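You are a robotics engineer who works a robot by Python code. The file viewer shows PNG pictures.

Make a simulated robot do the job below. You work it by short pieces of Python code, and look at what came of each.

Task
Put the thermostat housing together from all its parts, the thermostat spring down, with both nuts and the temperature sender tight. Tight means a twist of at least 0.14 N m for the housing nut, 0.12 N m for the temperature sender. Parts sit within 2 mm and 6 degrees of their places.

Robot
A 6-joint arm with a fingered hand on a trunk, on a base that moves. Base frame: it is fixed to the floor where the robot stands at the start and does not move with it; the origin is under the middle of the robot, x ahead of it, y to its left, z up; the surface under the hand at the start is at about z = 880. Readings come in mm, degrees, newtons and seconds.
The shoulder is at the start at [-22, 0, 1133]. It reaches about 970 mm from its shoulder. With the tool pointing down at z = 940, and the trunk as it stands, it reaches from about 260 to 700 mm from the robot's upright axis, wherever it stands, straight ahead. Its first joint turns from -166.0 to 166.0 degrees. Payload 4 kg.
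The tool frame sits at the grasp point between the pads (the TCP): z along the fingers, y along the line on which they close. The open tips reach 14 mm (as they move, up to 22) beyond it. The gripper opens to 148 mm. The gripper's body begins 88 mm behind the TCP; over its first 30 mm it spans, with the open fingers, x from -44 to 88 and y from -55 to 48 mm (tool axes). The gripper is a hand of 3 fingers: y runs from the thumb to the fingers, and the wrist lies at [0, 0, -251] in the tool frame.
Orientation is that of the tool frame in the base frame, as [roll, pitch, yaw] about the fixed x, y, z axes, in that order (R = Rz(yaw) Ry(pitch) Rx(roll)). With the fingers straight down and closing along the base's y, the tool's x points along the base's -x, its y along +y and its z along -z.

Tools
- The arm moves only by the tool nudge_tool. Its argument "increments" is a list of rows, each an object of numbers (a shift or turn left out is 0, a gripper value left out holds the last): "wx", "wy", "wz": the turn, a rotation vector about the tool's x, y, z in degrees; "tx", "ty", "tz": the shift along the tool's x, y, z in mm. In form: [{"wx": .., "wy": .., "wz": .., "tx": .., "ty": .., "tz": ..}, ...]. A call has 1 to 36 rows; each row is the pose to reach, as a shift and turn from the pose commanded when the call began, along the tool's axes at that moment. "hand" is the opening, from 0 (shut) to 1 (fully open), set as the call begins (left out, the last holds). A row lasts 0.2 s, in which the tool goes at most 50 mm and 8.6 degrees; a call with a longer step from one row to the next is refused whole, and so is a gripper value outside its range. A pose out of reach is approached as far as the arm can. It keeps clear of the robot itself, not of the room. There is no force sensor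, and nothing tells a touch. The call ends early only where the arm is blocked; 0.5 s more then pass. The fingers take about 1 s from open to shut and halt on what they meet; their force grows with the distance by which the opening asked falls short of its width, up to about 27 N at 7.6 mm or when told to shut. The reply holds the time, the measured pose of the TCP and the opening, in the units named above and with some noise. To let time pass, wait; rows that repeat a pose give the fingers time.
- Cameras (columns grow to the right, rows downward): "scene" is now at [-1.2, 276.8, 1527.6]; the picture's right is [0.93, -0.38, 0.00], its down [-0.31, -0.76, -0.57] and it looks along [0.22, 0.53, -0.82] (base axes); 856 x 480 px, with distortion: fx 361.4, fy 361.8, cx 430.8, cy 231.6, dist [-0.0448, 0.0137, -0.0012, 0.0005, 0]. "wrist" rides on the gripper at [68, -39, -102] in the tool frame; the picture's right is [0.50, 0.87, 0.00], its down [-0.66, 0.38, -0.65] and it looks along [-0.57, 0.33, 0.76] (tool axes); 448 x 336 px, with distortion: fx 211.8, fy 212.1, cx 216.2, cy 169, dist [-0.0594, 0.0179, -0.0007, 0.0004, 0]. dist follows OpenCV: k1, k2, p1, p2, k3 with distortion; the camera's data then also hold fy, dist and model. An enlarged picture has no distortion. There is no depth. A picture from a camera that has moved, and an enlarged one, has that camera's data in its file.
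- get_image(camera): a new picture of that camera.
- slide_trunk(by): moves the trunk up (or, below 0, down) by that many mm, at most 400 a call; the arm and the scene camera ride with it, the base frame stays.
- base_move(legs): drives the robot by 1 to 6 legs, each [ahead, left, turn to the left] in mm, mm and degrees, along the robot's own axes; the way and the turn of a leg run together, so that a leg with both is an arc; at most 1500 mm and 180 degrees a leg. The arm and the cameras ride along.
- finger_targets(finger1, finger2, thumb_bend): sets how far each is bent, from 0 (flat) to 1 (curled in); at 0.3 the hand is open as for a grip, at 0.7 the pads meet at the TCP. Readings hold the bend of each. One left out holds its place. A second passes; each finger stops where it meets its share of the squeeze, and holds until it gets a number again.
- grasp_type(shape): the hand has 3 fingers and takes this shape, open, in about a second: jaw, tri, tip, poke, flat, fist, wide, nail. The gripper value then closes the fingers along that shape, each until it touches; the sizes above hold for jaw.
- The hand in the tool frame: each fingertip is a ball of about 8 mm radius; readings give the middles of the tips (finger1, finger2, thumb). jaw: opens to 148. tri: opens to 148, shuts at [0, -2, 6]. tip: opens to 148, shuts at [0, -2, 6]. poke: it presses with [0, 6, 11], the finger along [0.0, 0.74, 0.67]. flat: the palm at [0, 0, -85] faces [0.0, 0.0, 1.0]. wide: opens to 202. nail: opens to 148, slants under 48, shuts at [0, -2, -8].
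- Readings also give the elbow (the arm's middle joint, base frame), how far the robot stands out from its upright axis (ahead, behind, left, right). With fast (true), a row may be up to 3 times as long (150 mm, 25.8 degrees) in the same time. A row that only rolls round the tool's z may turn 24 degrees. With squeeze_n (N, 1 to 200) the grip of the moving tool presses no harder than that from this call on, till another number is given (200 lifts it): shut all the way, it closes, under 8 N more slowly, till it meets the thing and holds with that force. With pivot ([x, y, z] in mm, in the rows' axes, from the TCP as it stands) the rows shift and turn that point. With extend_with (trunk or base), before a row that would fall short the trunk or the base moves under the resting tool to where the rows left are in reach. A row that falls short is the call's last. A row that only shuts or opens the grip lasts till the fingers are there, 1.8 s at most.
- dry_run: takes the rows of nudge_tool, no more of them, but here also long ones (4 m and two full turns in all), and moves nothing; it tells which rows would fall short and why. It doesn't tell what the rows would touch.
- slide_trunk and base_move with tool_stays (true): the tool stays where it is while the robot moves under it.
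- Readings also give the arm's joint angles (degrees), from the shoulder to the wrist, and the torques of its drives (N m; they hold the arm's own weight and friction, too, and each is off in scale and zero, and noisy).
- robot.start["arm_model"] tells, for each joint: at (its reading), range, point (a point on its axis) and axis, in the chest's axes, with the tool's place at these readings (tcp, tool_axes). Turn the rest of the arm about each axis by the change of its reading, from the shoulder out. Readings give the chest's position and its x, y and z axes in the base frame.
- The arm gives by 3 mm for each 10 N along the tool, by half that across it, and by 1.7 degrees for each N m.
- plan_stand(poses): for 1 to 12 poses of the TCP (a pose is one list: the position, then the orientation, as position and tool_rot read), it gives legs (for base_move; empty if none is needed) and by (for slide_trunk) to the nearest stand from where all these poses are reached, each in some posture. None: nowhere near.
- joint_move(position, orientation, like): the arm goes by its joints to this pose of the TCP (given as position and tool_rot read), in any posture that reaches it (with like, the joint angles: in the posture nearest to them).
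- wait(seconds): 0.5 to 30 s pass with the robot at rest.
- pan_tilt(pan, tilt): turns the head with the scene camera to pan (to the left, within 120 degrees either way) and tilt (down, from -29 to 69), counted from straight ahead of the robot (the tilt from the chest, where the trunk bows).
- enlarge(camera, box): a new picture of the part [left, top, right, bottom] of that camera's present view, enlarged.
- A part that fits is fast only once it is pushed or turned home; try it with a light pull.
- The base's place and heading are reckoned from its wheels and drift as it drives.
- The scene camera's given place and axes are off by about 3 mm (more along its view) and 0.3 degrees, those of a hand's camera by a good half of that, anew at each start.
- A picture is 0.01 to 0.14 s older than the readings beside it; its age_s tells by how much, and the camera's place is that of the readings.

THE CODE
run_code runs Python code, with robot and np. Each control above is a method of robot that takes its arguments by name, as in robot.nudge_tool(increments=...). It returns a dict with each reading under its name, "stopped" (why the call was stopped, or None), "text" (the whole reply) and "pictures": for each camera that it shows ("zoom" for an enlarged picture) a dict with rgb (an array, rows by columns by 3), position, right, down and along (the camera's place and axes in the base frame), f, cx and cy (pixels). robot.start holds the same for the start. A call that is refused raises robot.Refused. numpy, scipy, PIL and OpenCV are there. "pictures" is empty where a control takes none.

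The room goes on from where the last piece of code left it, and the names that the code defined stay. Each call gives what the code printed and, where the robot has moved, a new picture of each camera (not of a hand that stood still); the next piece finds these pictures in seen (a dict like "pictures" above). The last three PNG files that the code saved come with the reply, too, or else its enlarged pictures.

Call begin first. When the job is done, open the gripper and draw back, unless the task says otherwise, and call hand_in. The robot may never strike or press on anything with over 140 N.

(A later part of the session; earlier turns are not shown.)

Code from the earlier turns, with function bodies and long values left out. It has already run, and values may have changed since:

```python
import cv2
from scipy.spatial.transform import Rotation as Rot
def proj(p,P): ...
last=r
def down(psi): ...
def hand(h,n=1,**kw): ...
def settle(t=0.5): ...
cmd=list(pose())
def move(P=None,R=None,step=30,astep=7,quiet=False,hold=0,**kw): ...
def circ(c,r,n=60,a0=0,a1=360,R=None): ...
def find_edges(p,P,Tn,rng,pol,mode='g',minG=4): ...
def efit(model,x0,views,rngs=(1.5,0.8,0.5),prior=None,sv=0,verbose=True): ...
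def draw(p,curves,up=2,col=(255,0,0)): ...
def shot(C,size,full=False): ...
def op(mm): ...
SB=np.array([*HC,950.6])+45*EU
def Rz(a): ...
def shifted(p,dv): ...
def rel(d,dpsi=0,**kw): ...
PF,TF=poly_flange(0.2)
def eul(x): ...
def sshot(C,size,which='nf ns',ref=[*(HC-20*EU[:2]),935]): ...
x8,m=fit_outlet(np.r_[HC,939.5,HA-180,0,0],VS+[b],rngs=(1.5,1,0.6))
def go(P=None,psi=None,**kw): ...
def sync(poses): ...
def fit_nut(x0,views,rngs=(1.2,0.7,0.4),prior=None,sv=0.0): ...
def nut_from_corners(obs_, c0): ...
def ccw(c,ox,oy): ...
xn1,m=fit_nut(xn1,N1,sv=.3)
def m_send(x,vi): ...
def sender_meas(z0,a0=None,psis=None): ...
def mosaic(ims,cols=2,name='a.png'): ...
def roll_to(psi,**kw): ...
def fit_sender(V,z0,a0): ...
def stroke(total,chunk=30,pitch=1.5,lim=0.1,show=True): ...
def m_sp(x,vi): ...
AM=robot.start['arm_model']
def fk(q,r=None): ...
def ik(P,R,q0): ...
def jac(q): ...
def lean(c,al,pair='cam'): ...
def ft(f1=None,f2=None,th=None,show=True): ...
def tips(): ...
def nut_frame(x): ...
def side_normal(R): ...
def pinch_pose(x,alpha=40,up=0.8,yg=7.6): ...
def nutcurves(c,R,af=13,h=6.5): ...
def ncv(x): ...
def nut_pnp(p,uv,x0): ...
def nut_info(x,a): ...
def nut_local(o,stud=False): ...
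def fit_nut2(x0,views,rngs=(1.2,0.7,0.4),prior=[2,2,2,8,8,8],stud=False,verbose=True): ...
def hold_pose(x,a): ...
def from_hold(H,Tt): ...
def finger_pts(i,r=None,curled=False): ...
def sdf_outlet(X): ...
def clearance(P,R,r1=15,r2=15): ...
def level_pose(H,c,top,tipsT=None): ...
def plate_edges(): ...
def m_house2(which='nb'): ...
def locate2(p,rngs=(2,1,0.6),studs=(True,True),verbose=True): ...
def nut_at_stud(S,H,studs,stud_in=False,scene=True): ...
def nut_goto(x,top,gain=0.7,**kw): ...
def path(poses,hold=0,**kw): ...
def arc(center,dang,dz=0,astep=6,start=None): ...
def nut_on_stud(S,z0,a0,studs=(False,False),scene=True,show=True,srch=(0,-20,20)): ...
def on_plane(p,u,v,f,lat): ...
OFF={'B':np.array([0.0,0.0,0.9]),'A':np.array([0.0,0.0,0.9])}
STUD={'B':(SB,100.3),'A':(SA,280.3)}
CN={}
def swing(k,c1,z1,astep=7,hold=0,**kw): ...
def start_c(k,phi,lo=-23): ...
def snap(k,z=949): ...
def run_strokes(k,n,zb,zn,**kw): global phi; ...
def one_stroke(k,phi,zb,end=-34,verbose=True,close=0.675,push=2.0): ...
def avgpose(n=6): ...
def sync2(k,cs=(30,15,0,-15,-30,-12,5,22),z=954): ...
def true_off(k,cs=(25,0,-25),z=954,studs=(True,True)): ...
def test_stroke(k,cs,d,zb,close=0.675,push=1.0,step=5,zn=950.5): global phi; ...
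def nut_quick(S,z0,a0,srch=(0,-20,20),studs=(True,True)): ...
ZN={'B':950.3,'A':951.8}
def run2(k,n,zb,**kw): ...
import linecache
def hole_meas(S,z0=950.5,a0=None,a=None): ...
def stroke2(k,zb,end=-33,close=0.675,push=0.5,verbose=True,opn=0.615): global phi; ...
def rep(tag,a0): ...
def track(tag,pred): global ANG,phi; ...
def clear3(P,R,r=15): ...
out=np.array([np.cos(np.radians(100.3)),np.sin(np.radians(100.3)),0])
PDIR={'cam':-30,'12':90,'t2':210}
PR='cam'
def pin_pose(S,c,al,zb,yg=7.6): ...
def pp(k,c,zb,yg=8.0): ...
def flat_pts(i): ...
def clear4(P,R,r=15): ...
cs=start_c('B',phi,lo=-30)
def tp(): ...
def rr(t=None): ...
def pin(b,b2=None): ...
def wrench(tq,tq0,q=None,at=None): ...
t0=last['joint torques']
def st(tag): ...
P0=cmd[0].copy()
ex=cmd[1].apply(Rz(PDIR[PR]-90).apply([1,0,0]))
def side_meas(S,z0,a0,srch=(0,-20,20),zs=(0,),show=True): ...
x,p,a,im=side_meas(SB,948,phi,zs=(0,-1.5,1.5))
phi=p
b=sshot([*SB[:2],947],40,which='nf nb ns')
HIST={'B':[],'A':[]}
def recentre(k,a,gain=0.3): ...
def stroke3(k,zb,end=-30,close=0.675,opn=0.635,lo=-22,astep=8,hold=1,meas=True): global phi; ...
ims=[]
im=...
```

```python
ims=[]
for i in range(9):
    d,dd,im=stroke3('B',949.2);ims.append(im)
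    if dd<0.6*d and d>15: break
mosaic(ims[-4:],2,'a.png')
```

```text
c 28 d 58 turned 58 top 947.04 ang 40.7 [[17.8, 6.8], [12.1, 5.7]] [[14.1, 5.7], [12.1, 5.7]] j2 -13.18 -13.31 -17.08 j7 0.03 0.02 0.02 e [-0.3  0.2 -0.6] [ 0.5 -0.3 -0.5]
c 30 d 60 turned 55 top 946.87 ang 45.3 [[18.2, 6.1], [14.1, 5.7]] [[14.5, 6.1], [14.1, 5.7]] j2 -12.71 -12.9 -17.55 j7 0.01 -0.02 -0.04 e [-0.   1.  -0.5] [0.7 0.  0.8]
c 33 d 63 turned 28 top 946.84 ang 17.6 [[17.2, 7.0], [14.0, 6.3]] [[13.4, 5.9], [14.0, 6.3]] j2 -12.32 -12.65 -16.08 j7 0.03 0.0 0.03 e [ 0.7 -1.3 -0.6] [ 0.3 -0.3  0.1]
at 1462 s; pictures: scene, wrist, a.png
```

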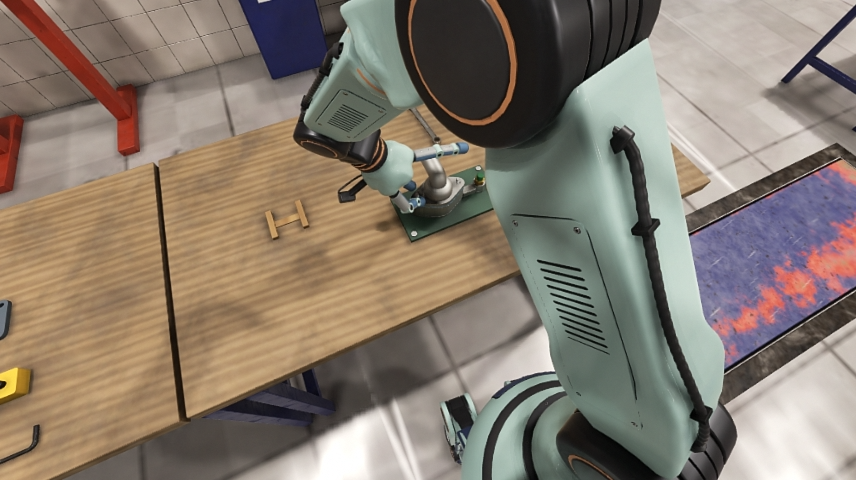

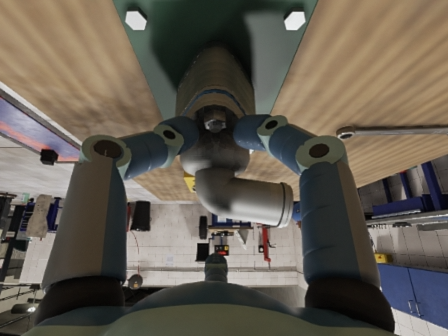

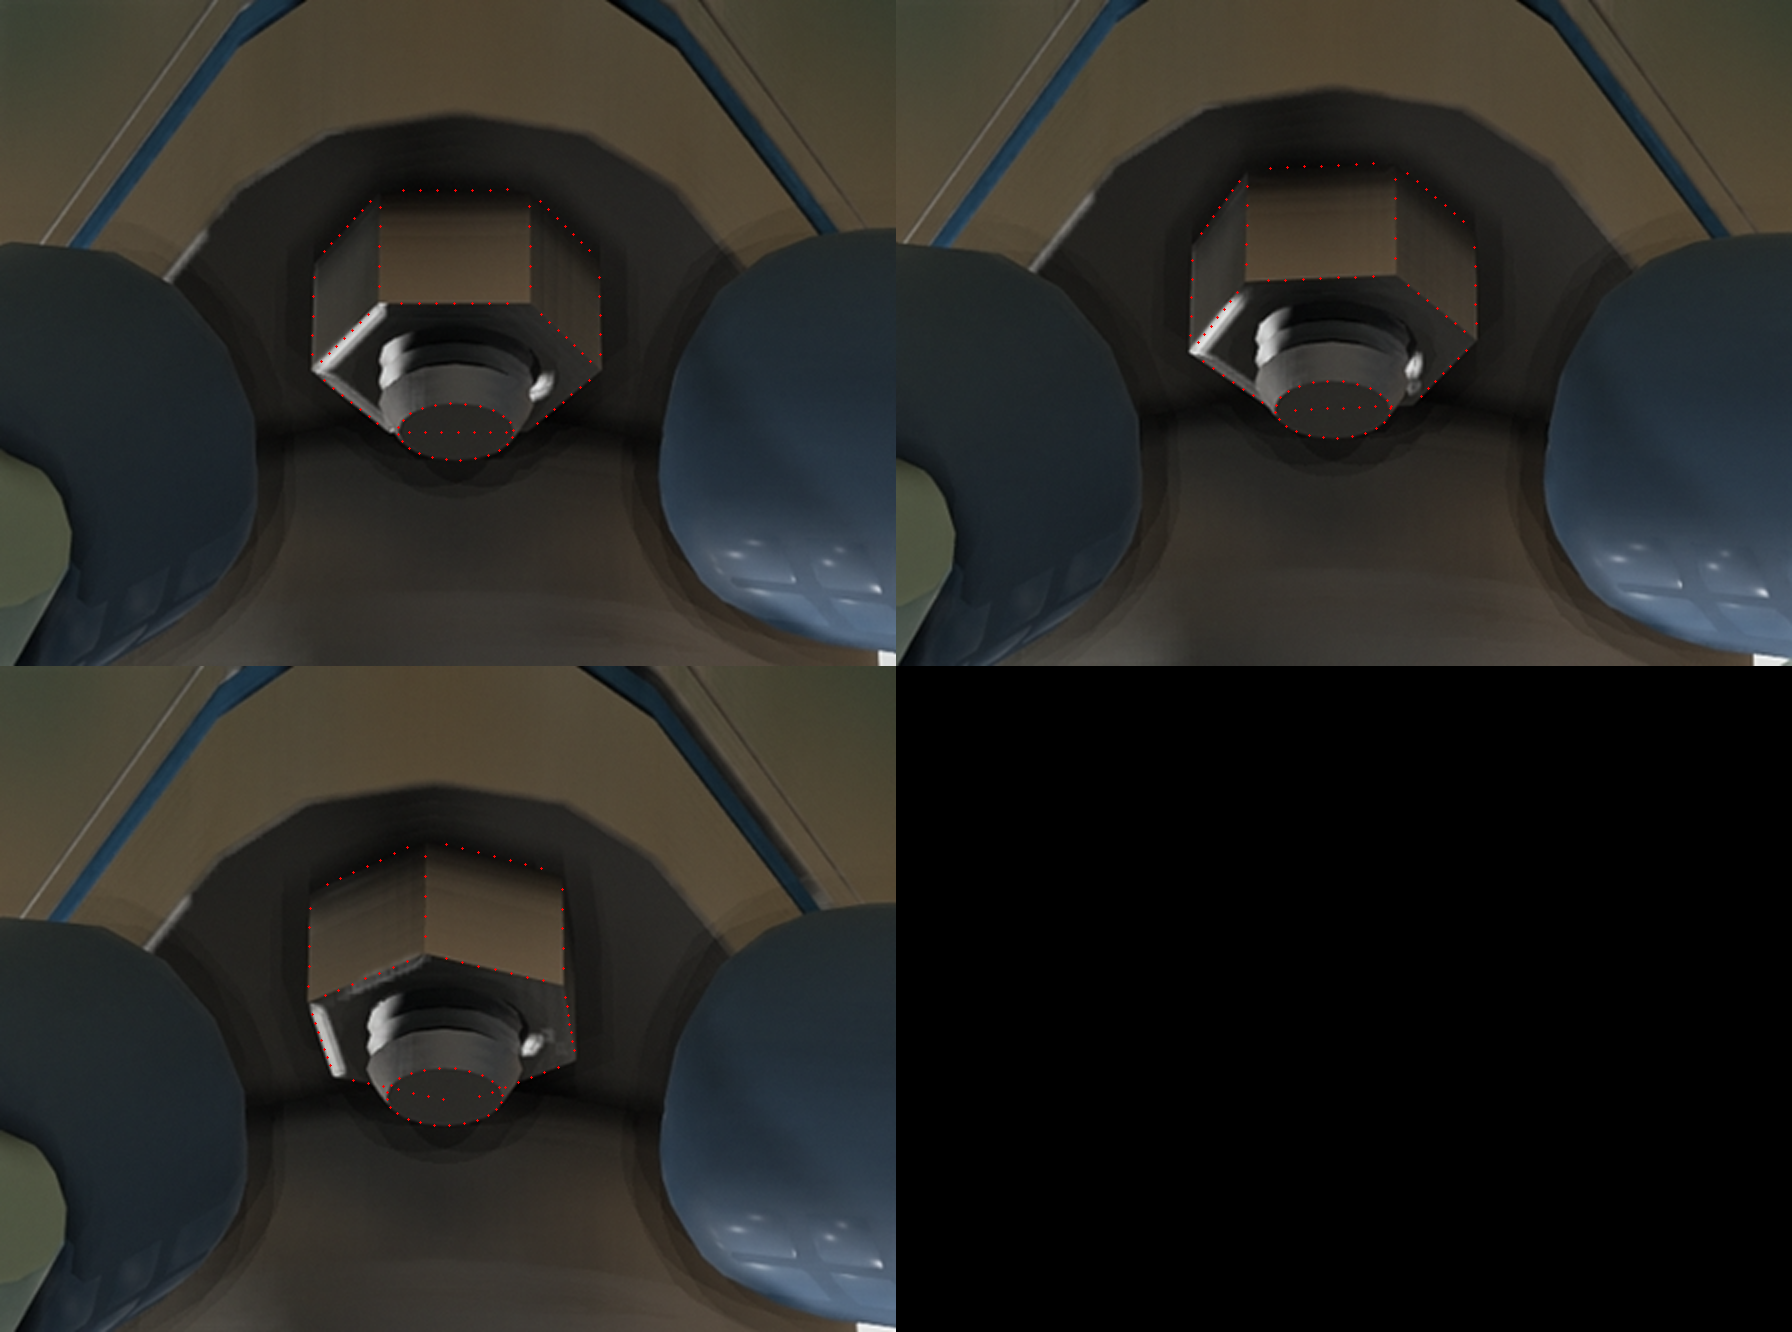

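```python
ims=[]
for i in range(3):
    d,dd,im=stroke3('B',949.0,close=0.678,lo=-28);ims.append(im)
mosaic(ims[-4:],2,'a.png')
```

```text
c 7 d 37 turned 3 top 946.77 ang 14.6 [[19.8, 8.1], [17.2, 8.1]] [[13.1, 6.1], [14.7, 6.2]] j2 -16.7 -15.39 -16.21 j7 -0.05 -0.01 0.02 e [ 1.8  0.5 -0.3] [-0.4 -0.2 -0. ]
c 4 d 34 turned 7 top 946.77 ang 7.3 [[18.8, 7.9], [13.6, 4.6]] [[16.0, 5.9], [14.3, 6.0]] j2 -16.56 -14.92 -17.0 j7 -0.07 0.01 0.03 e [ 0.9  1.  -0.1] [0.3 0.1 0.1]
c -3 d 27 turned 11 top 946.77 ang 56.2 [[19.3, 7.6], [12.2, 5.8]] [[14.2, 5.8], [13.6, 6.4]] j2 -17.51 -14.98 -16.8 j7 0.0 0.02 0.0 e [ 0.7  1.  -0.6] [ 0.3 -0.4  0.2]
at 1484 s; pictures: scene, wrist, a.png
```

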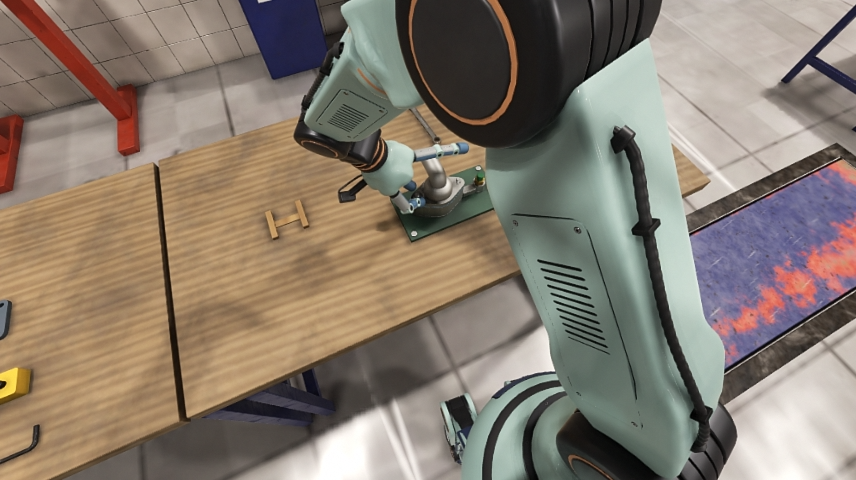

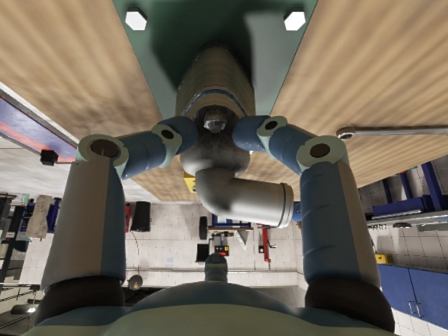

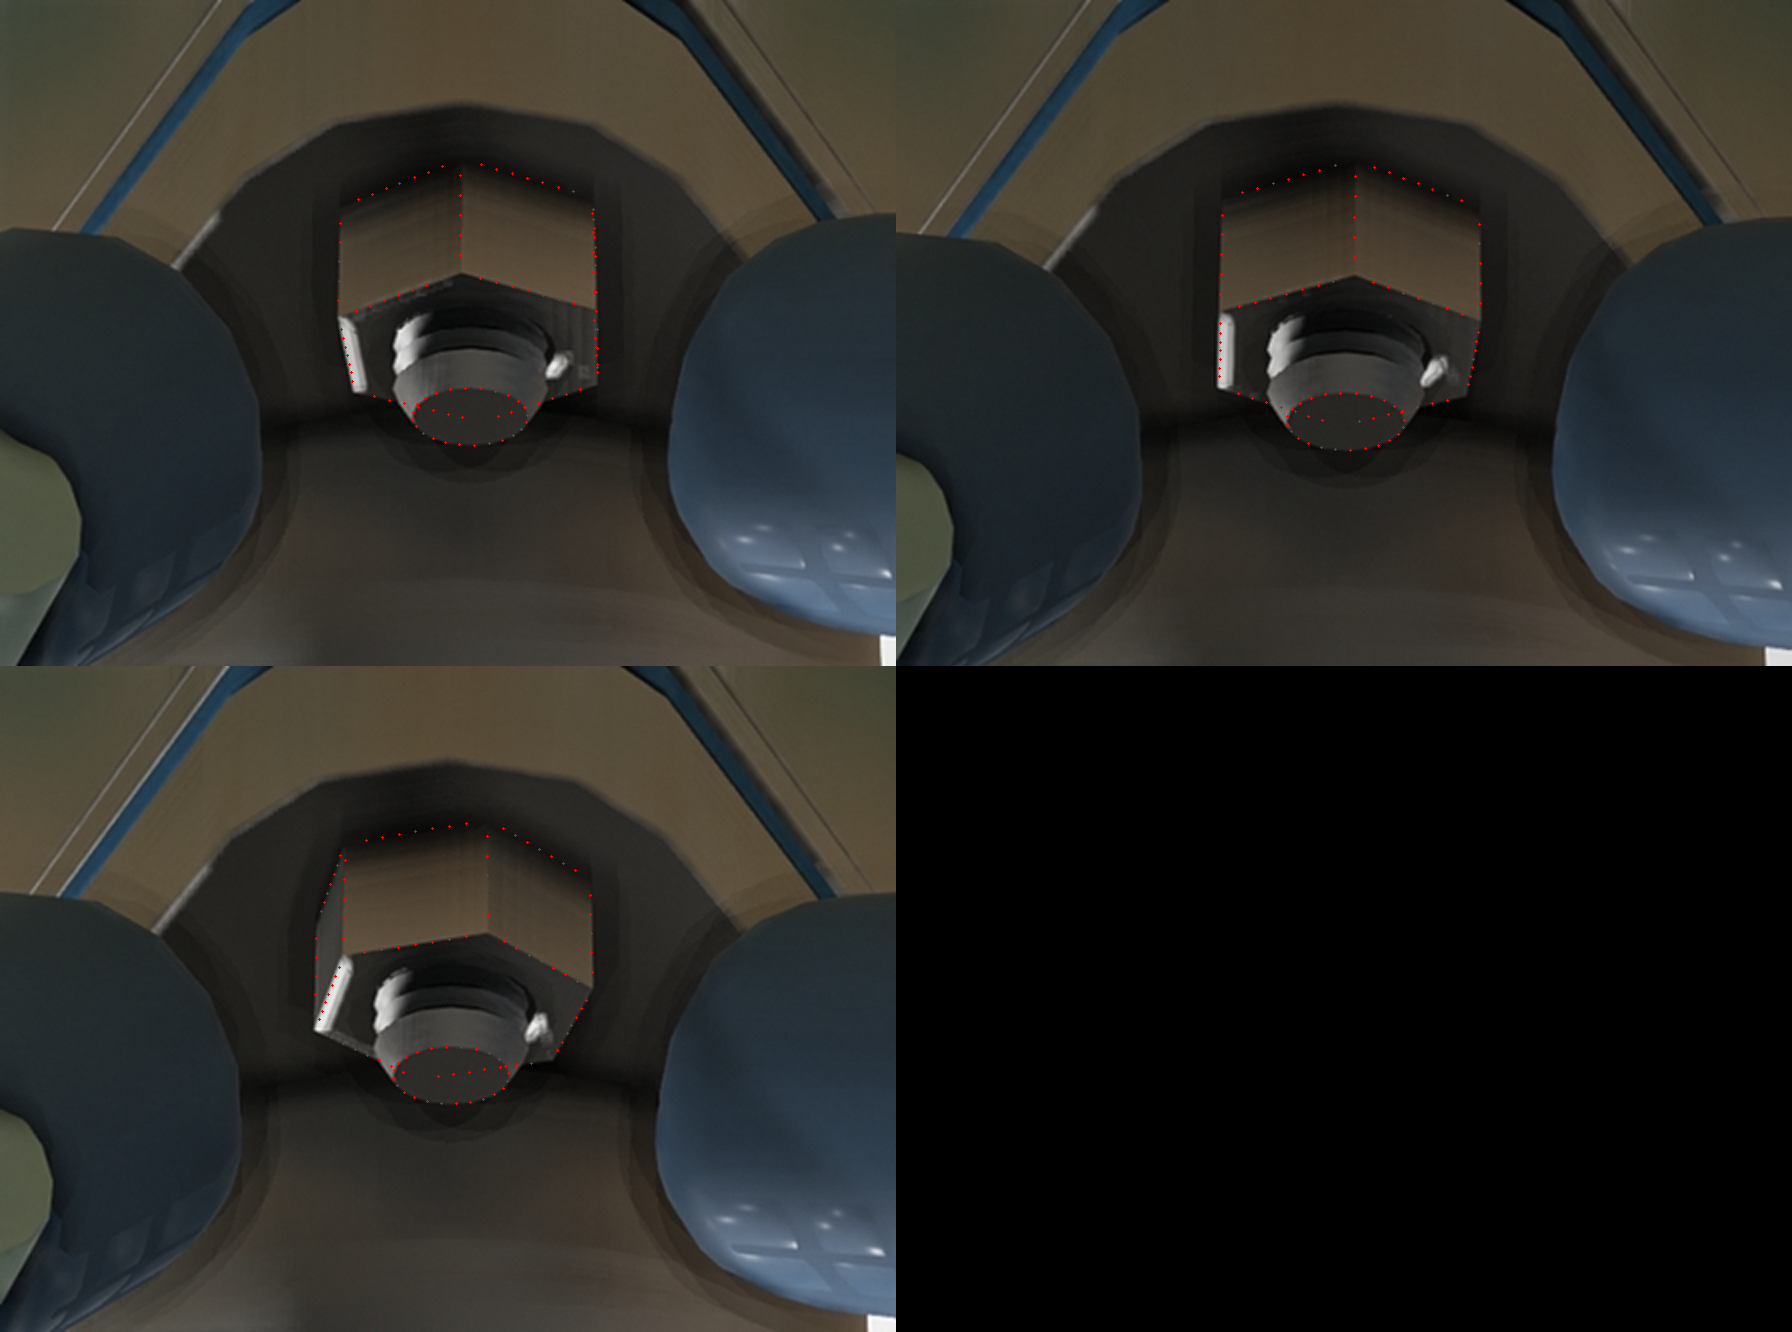

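```python
def view_pose(k,c,al,zb,back=0):
    P,R=pin_pose(STUD[k][0],c,al,zb,8.0);return P-OFF[k]+back*Rz(c).apply([1,0,0]),R
pin(0.58)
swing('B',100.3,966)
VL=[]
for c,al in ((100.3,54),(70.3,54)):
    P,R=view_pose('B',c,al,958,8);print(clear4(P,R,30),P+R.apply([68,-39,-102]))
    move(P,R,step=8,astep=4,hold=3,quiet=True);settle()
    a=shot([*SB[:2],940],40);VL.append(a)
move(*pp('B',100.3,966),step=8,astep=4,quiet=True);CN['B']=(100.3,966)
R_=eul(x8);fl=[(R_.apply(PF)+x8[:3],R_.apply(TF),-1,'g')]
xn=np.r_[SB[:2],946.77,0,0,phi]
mosaic([draw(v,[]) for v in VL]+[draw(v,fl+ncv(xn)+[circ(SB,2.95,24)]) for v in VL],2,'a.png')
```

```text
[25.5 25.7 49.7 85.9] [337.99 703.61 964.53]
[13.9 33.3 52.4 73. ] [408.53 697.69 964.53]
at 1494 s; pictures: scene, wrist, a.png
```

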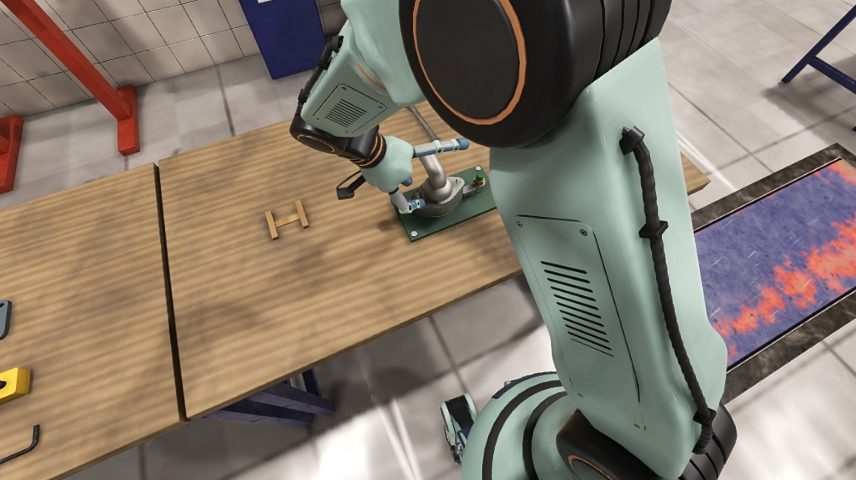

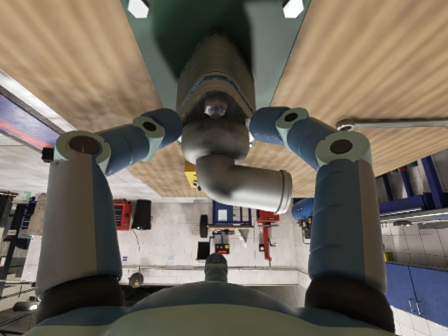

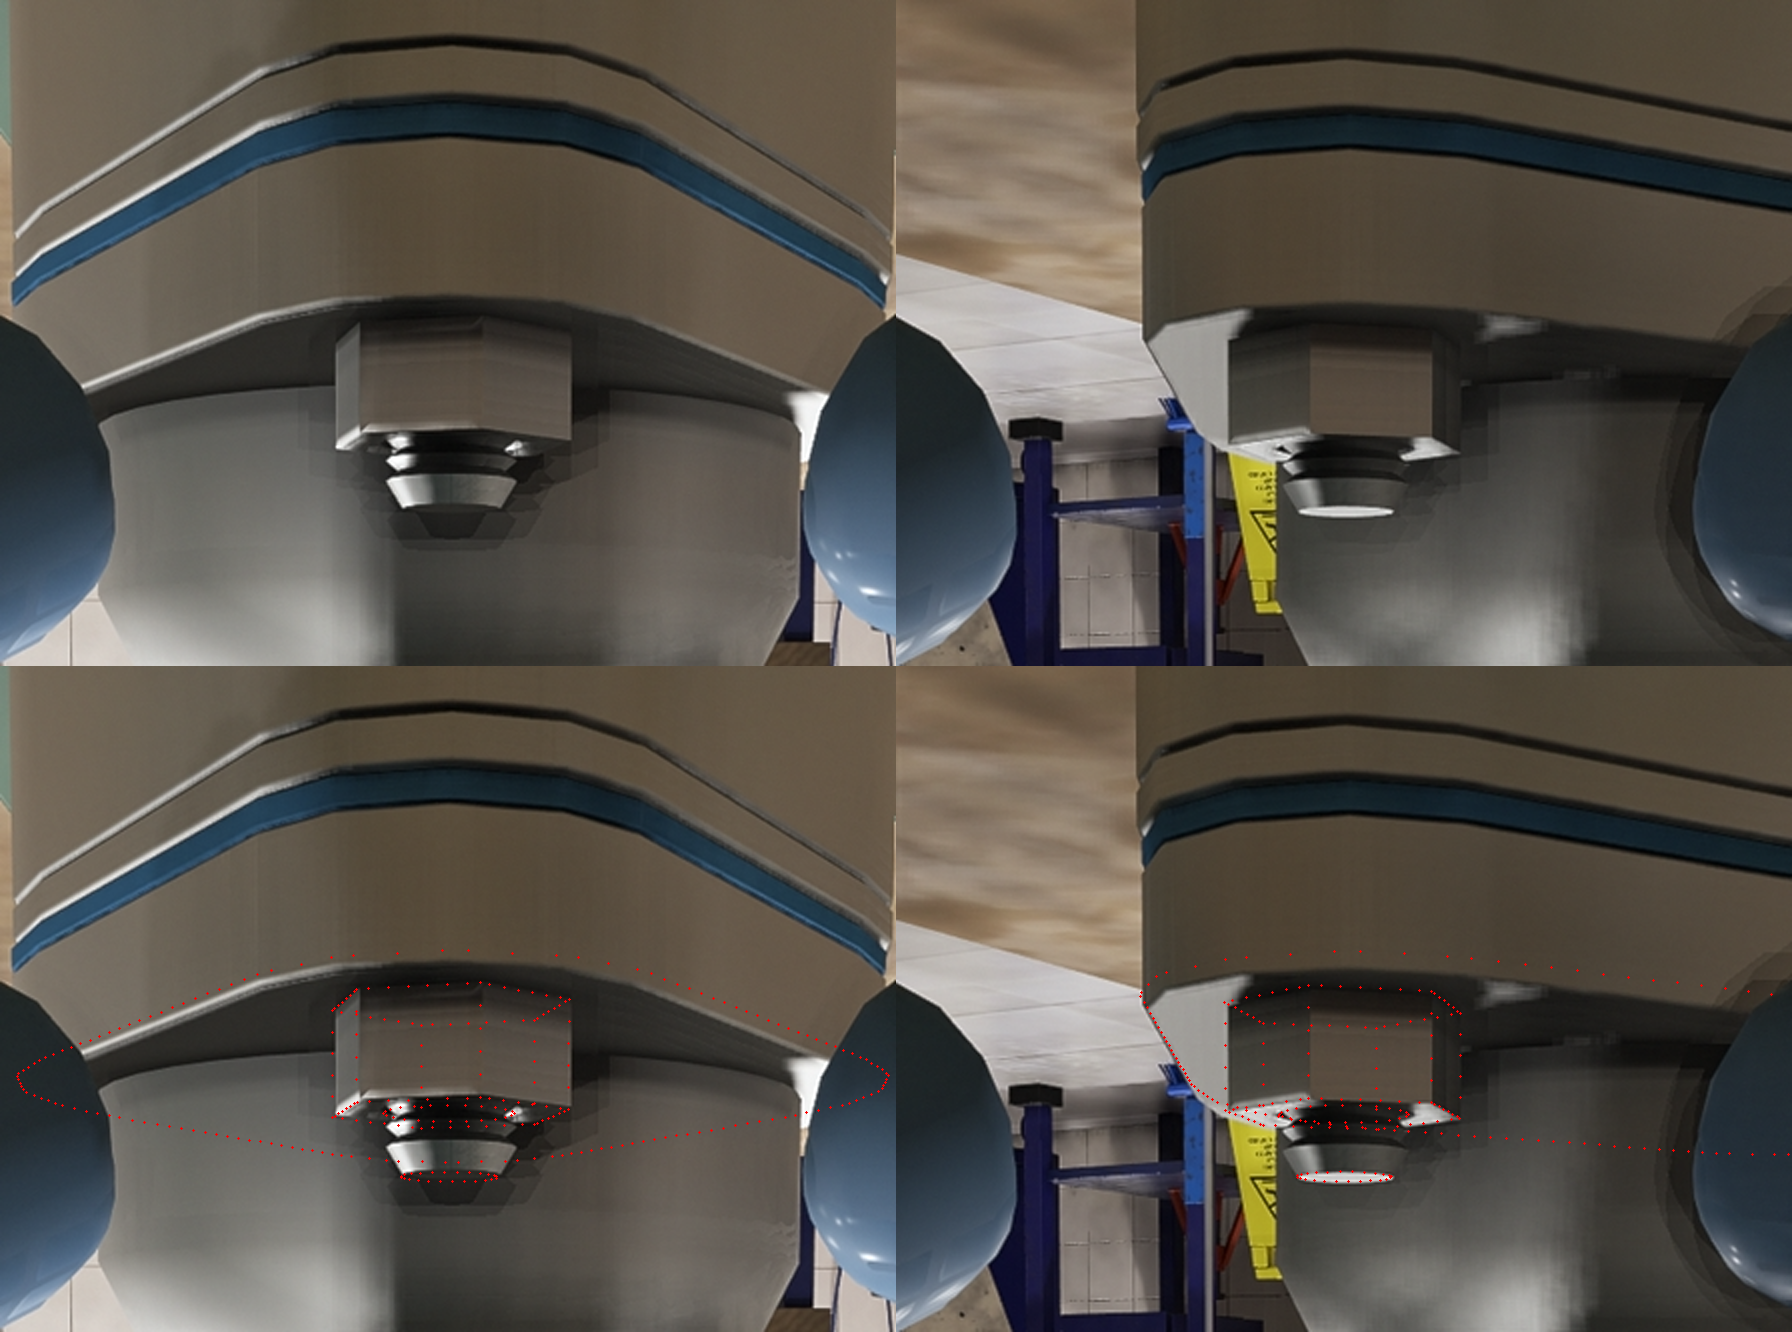

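```python
k='B';S,c0=STUD[k]
pin(0.635);sync2('B',cs=(20,0,-20,-8,10),z=958)
def tighten_try(k,cs,d,zb,close,sq,step=4,lim=0.3,hold=1,pre=0.67):
    global phi
    S,c0=STUD[k]
    swing(k,cs+6,zb+4);swing(k,cs,zb+1.5,hold=1)
    t0=np.mean([settle(0.5)['joint torques'] for i in range(2)],0)
    pin(pre);swing(k,cs,zb,hold=1)
    move(None,None,squeeze_n=sq,quiet=True);pin(close);settle(0.5)
    def st(tag): 
        w=wrench(last['joint torques'],t0,at=[*S[:2],947]);print(tag,tp(),'j7',round(last['joint torques'][6]-t0[6],2),'F,Mz',w.round(2),(np.array(last['position'])-cmd[0]).round(1));return last['joint torques'][6]-t0[6]
    st('closed');n=int(np.ceil(d/step))
    for i in range(1,n+1):
        swing(k,cs-d*i/n,zb,astep=8.5,hold=hold)
        if st(round(d*i/n))>lim: break
    im0=draw(shot([*S[:2],946],34),[])
    move(None,None,squeeze_n=6,quiet=True);pin(0.66);pin(0.635)
    swing(k,CN[k][0],zb+6);swing(k,c0,zb+7,hold=2)
    x,p2,a,im=side_meas(S,ZN[k],phi-5);print('turned',round((phi-p2+20)%60-20,1));phi=p2;ZN[k]=x[2];HIST[k].append((x[2],p2))
    mosaic([im0,im],2,'a.png')
cs=start_c(k,phi,lo=-28);print(cs-c0)
tighten_try(k,cs+12,28,949.3,0.69,27)
```

```text
sync [-0.13  0.19  0.24 -0.35 -0.52 -0.56] [0.11 0.07 0.08 0.41 0.52 0.53]
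-14.067212274922667
closed [[10.6, 6.3], [10.0, 5.8]] j7 0.06 F,Mz [ 4.38  2.83 -9.29 -0.03] [ 0.  -1.1 -0.5]
4 [[10.6, 6.3], [10.3, 7.2]] j7 0.08 F,Mz [ 1.53  0.29 -5.69 -0.06] [ 0.4 -0.   2.1]
8 [[10.6, 6.3], [10.8, 6.4]] j7 0.1 F,Mz [ 3.19  2.63 -9.1  -0.08] [0.3 0.2 1.3]
12 [[10.8, 5.6], [10.8, 6.4]] j7 0.07 F,Mz [ 4.93  4.95 -9.03 -0.03] [ 0.1 -0.3  1.1]
16 [[11.5, 6.0], [10.8, 6.4]] j7 0.05 F,Mz [ 6.63  6.75 -8.4   0.01] [-1.2 -1.7 -0.1]
20 [[11.7, 5.6], [10.8, 6.4]] j7 0.12 F,Mz [ 8.67  6.84 -9.99 -0.06] [-1.4 -2.  -0.5]
24 [[11.5, 6.1], [10.8, 6.4]] j7 0.1 F,Mz [ 10.69   6.8  -11.17  -0.01] [-1.1 -2.   0. ]
28 [[11.5, 6.1], [10.8, 6.4]] j7 0.08 F,Mz [ 5.74  2.29 -6.38 -0.04] [ 0.2 -0.7  1.1]
top 946.68 ang 5.8 sc 60 dv [ 0.01  0.02 -0.05]
turned -9.6
at 1519 s; pictures: scene, wrist, a.png
```

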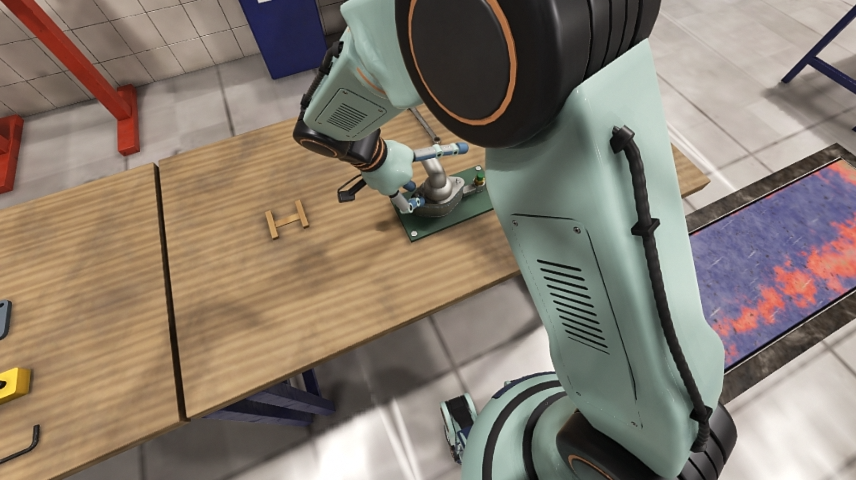

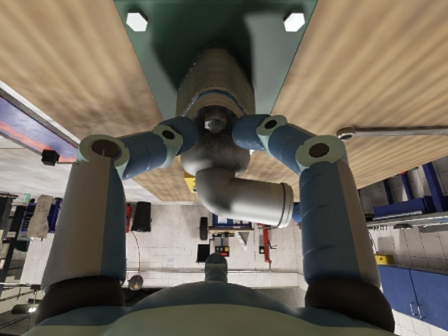

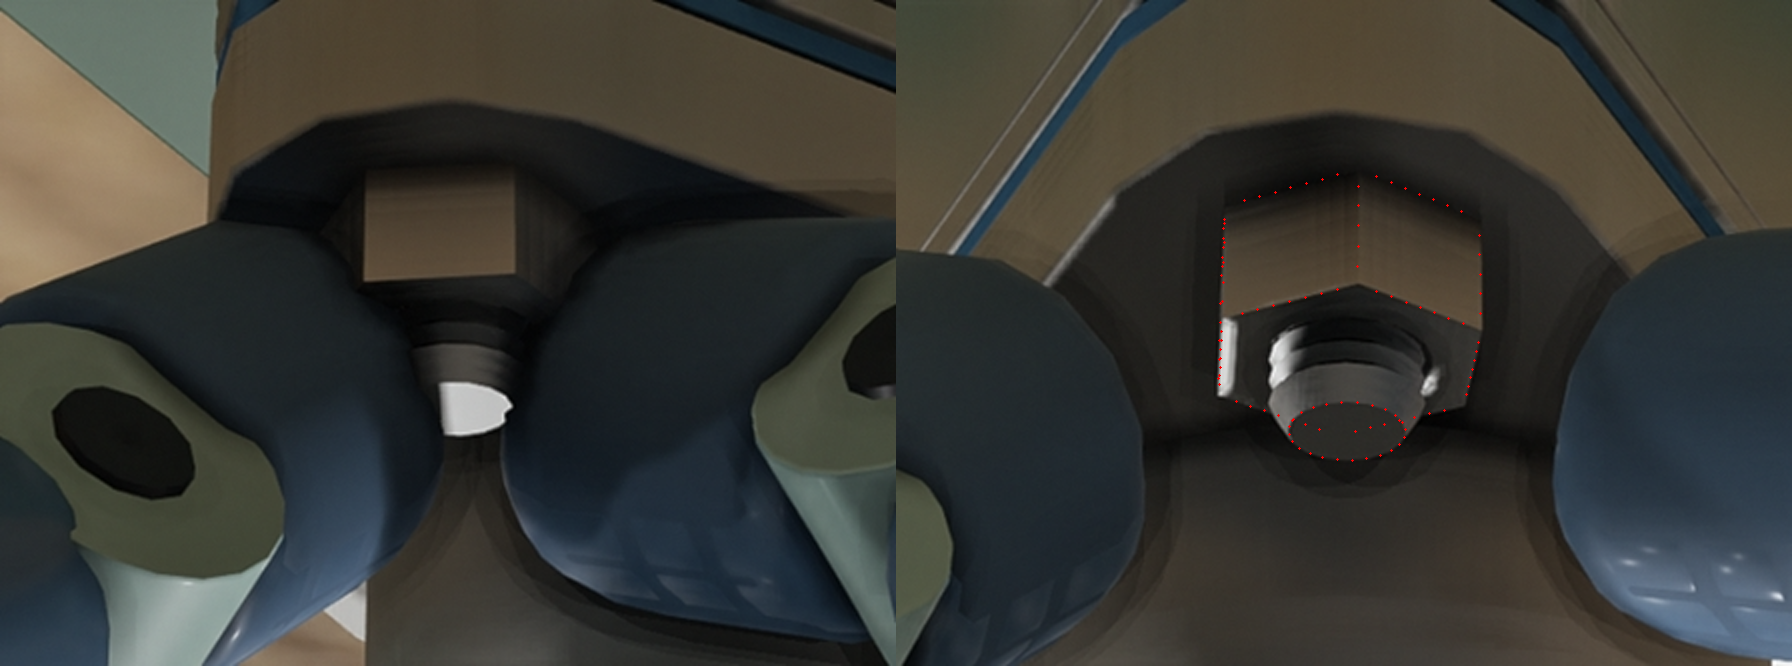

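```python
swing('B',100.3,968)
rel(out*50+[0,0,50],step=15,quiet=True)
print(AM['range'])
for pr in ('cam','t2','12'):
    PR=pr
    for dc in (-30,0,30):
        P,R=pp('A',280.3+dc,949)
        for j7 in (-140,140) if pr=='cam' else (0,):
            q,e=ik(P,R,[20,25,0,105,40,55,j7]);print(pr,dc,q.round(),round(e,3),clear4(P,R,15),(P+R.apply([68,-39,-102])).round())
PR='cam'
```

```text
[[-164.0, 164.0], [-84.0, 118.0], [0.0, 0.0], [2.0, 147.0], [-164.0, 164.0], [-115.0, 115.0], [-172.0, 172.0]]
cam -30 [  12.   23.    0.  116.   51.   42. -183.] 0.0 [ 2.5 15.2 18.6 49.8] [ 340.  372. 1006.]
cam -30 [ 12.  23.   0. 116.  51.  42. 177.] 0.0 [ 2.5 15.2 18.6 49.8] [ 340.  372. 1006.]
cam 0 [  11.   30.    0.  102.   35.   58. -195.] 0.0 [ 9.2  9.2 20.9 52. ] [ 399.  367. 1006.]
cam 0 [ 11.  30.   0. 102.  35.  58. 165.] 0.0 [ 9.2  9.2 20.9 52. ] [ 399.  367. 1006.]
cam 30 [   8.   36.    0.   90.   22.   71. -209.] 0.0 [15.2  2.5 28.3 46.2] [ 453.  393. 1006.]
cam 30 [  8.  36.   0.  90.  22.  71. 151.] 0.0 [15.2  2.5 28.3 46.2] [ 453.  393. 1006.]
t2 -30 [ 12.  23.   0. 116.  51.  42. -63.] 0.0 [15.2  2.5 18.6 49.8] [ 310.  491. 1065.]
t2 0 [ 11.  30.   0. 102.  35.  58. -75.] 0.0 [ 9.2  9.2 20.9 52. ] [ 314.  456. 1065.]
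t2 30 [  7.  36.   0.  90.  22.  71. -89.] 0.0 [ 2.5 15.2 28.3 46.2] [ 335.  427. 1065.]
12 -30 [ 12.  23.   0. 116.  51.  42.  57.] 0.0 [15.2  2.5 18.6 49.8] [ 438.  445. 1065.]
12 0 [ 11.  30.   0. 102.  35.  58.  45.] 0.0 [ 9.2  9.2 20.9 52. ] [ 448.  480. 1065.]
12 30 [ 7. 36.  0. 90. 22. 71. 31.] 0.0 [ 2.5 15.2 28.3 40.3] [ 439.  514. 1065.]
at 1522 s; pictures: scene, wrist
```

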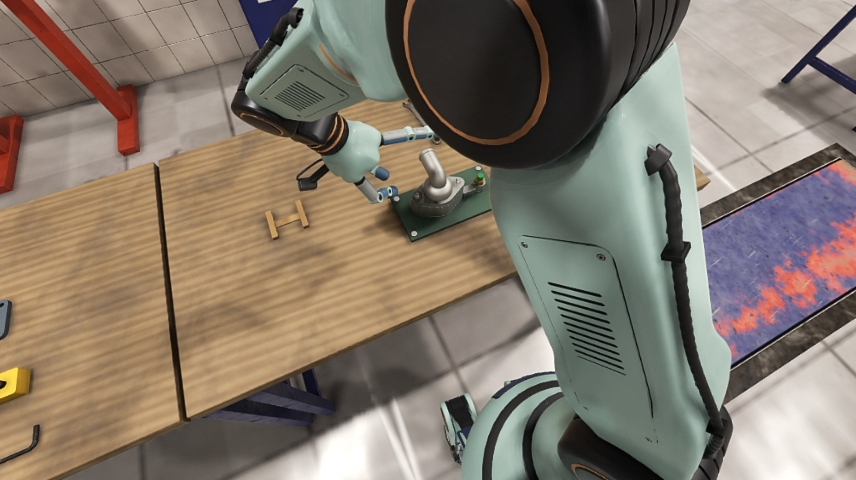

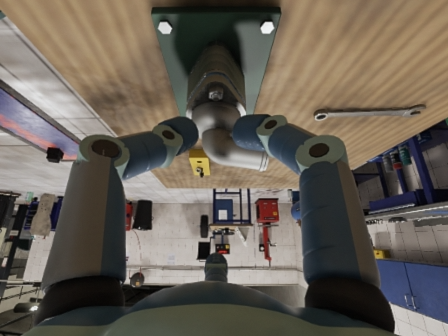

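```python
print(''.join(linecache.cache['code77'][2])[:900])
x8[2]+=1.0
rel([0,0,40],quiet=True)
move(None,down(70.3),quiet=True)
r=hand(op(60),8,squeeze_n=25);tips()
go([290,560,1060],70,quiet=True);go([290,300,1040],41,quiet=True)
PR='12';AL=25
ft(0.55,0.55,1.0);settle(2);tips()
move(None,None,squeeze_n=7,quiet=True)
sync([([372,232,965],11),([378,238,962],41),([374,240,958],71),([376,236,955],41)])
V=[]
for psi in (11,71,41):
    go([380,236,945],psi,quiet=True,hold=2);V.append(shot(xn1[:3],40))
b=sshot(xn1[:3],50,which='nf nb')
x,cv=fit_nut2(xn1,V,rngs=(2,1,0.5));print(x,xn1)
mosaic([draw(v,ncv(x)) for v in V]+[draw(b,ncv(x),1)],2,'a.png')
```

```text
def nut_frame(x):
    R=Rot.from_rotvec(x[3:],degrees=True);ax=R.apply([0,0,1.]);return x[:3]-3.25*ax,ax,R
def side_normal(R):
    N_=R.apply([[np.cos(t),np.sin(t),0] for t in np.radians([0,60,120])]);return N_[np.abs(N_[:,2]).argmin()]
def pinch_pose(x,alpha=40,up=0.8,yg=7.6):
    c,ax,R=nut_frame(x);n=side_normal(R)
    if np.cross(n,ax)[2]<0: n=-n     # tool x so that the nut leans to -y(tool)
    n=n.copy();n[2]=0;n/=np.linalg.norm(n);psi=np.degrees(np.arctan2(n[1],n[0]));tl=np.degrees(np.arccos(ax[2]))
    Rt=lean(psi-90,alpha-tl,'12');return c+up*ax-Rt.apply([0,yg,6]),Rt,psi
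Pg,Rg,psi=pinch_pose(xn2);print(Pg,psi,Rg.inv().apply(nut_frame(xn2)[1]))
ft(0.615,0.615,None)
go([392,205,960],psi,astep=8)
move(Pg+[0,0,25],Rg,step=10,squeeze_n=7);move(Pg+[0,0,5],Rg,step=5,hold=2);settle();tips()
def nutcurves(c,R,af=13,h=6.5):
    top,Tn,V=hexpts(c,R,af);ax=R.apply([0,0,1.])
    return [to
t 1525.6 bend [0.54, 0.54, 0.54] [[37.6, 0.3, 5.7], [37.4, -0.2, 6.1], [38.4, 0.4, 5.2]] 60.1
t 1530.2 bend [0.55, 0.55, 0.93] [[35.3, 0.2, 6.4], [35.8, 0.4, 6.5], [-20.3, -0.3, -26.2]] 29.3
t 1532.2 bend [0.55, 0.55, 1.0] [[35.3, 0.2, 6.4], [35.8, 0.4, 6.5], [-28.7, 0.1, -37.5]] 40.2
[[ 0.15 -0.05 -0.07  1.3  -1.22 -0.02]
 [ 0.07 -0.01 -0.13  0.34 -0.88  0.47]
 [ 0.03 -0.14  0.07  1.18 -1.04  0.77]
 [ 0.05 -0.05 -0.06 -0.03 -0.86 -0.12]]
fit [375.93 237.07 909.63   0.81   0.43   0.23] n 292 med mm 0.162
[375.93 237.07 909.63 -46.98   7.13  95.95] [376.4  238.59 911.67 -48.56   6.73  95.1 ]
at 1546 s; pictures: scene, wrist, a.png
```

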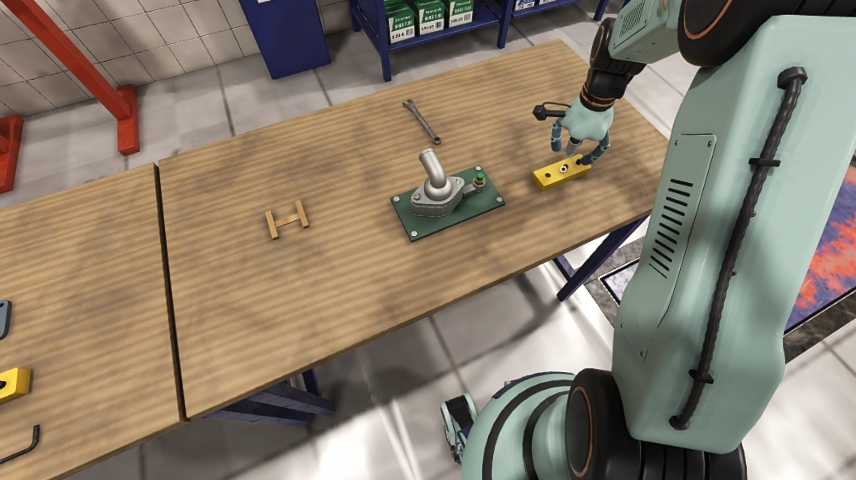

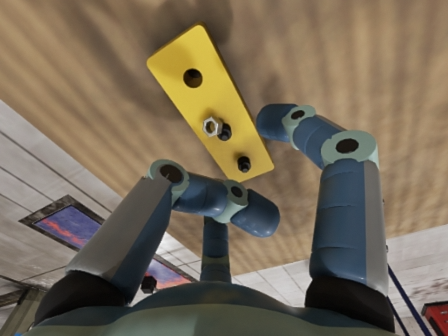

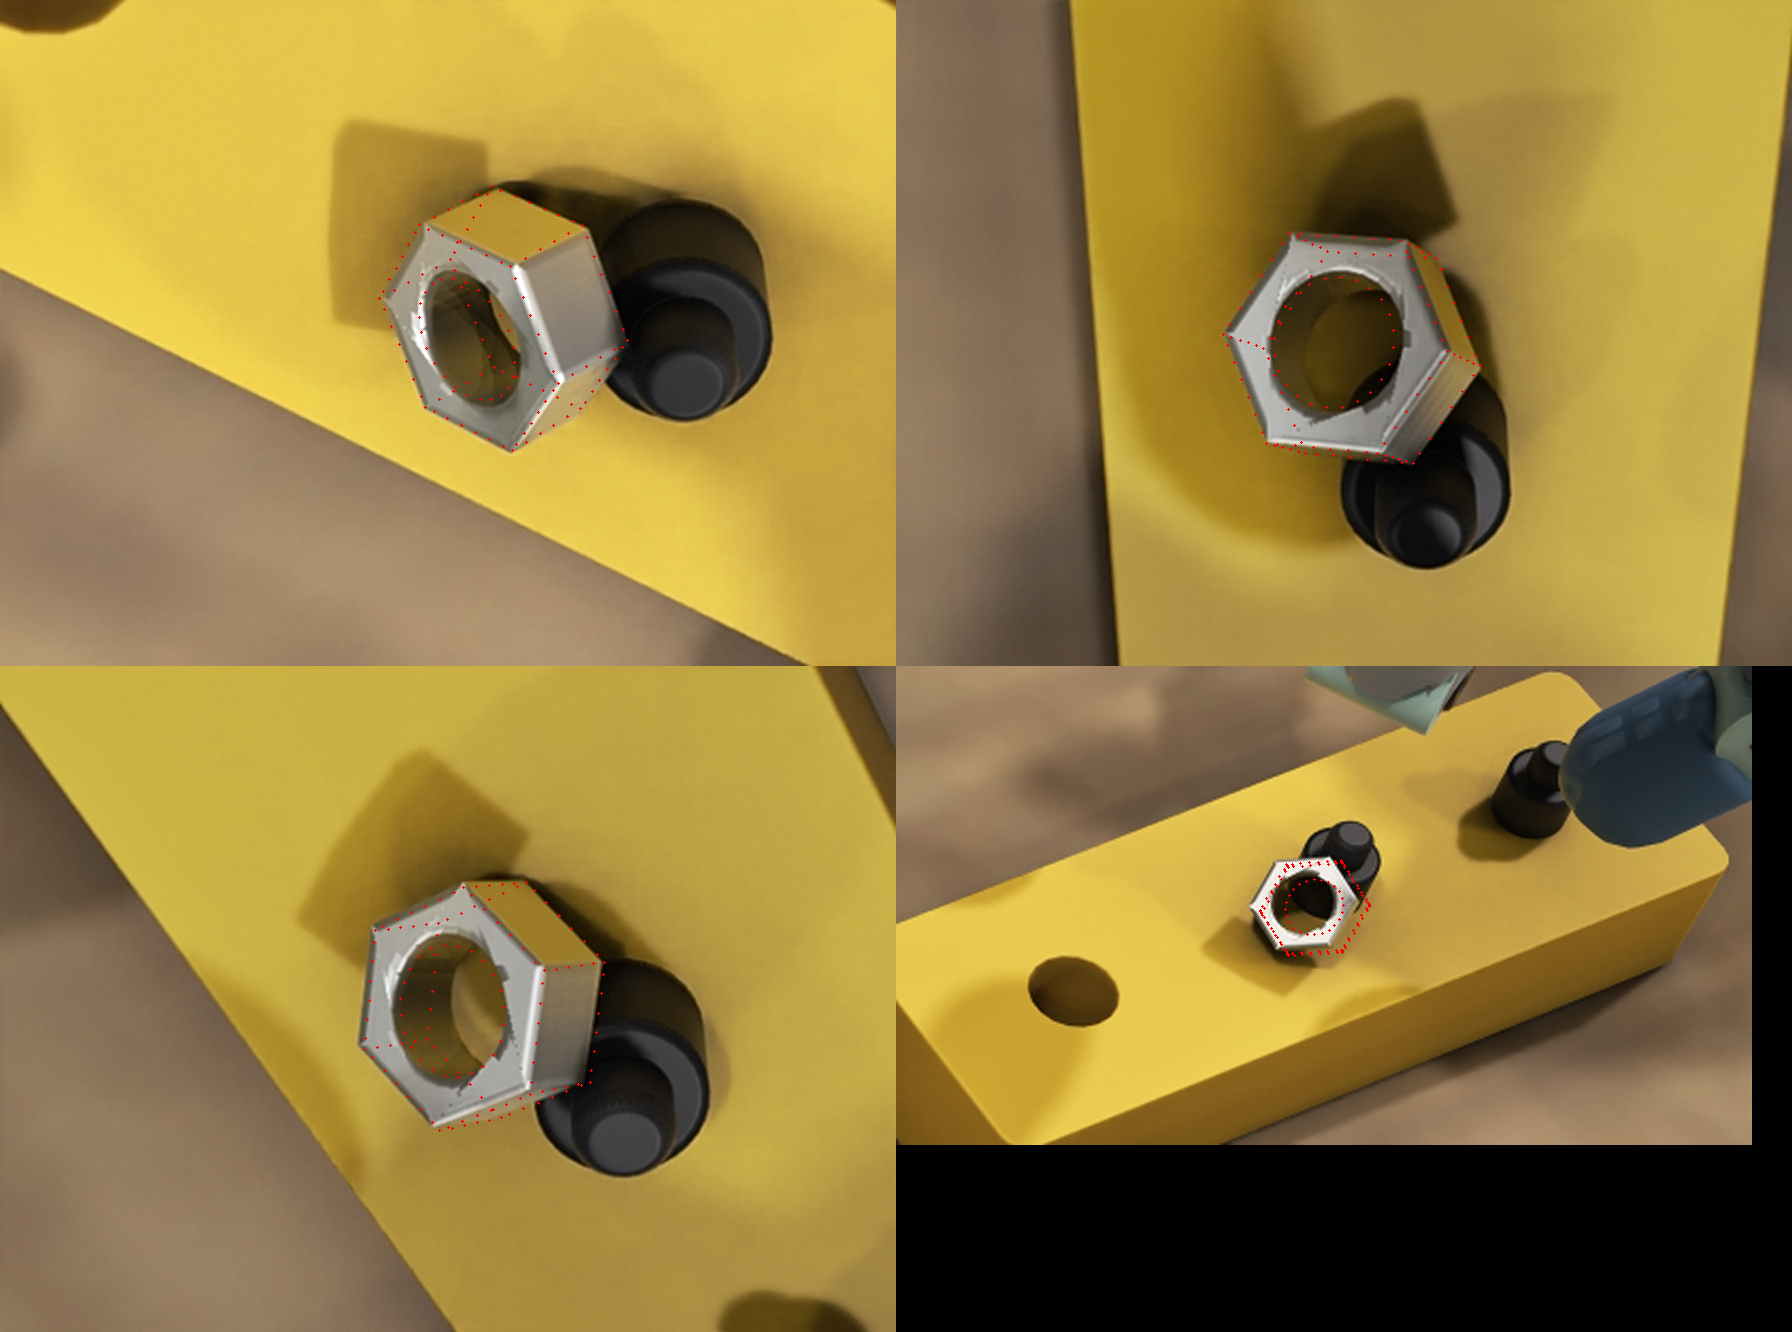

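```python
for psi in (131,181,-49):
    go([376,238,950],psi,astep=14,quiet=True,hold=2);V.append(shot(xn1[:3],40))
x2,cv=fit_nut2(xn1,V,rngs=(2,1,0.5));print(x2)
x3,cv=fit_nut2(xn1,V+[b],rngs=(2,1,0.5));print(x3)
for v in V:
    y,_=fit_nut2(x3,[v],rngs=(1.5,0.8,0.4),prior=[2,2,0.01,1,1,1],verbose=False);print((y-x3)[:3].round(2))
mosaic([draw(v,ncv(x3)) for v in V],3,'a.png')
```

```text
fit [376.   237.81 910.66   0.09   0.78  -0.64] n 547 med mm 0.152
[376.   237.81 910.66 -45.06   9.83  94.73]
fit [376.01 237.82 910.62  -0.03  -0.16  -0.01] n 585 med mm 0.155
[376.01 237.82 910.62 -45.37   9.85  94.71]
[ 0.43 -0.44 -0.  ]
[ 0.11 -0.09  0.  ]
[0.09 0.12 0.  ]
[-0.03 -0.08  0.  ]
[-0.13  0.09 -0.  ]
[-0.5   0.23 -0.  ]
at 1554 s; pictures: scene, wrist, a.png
```

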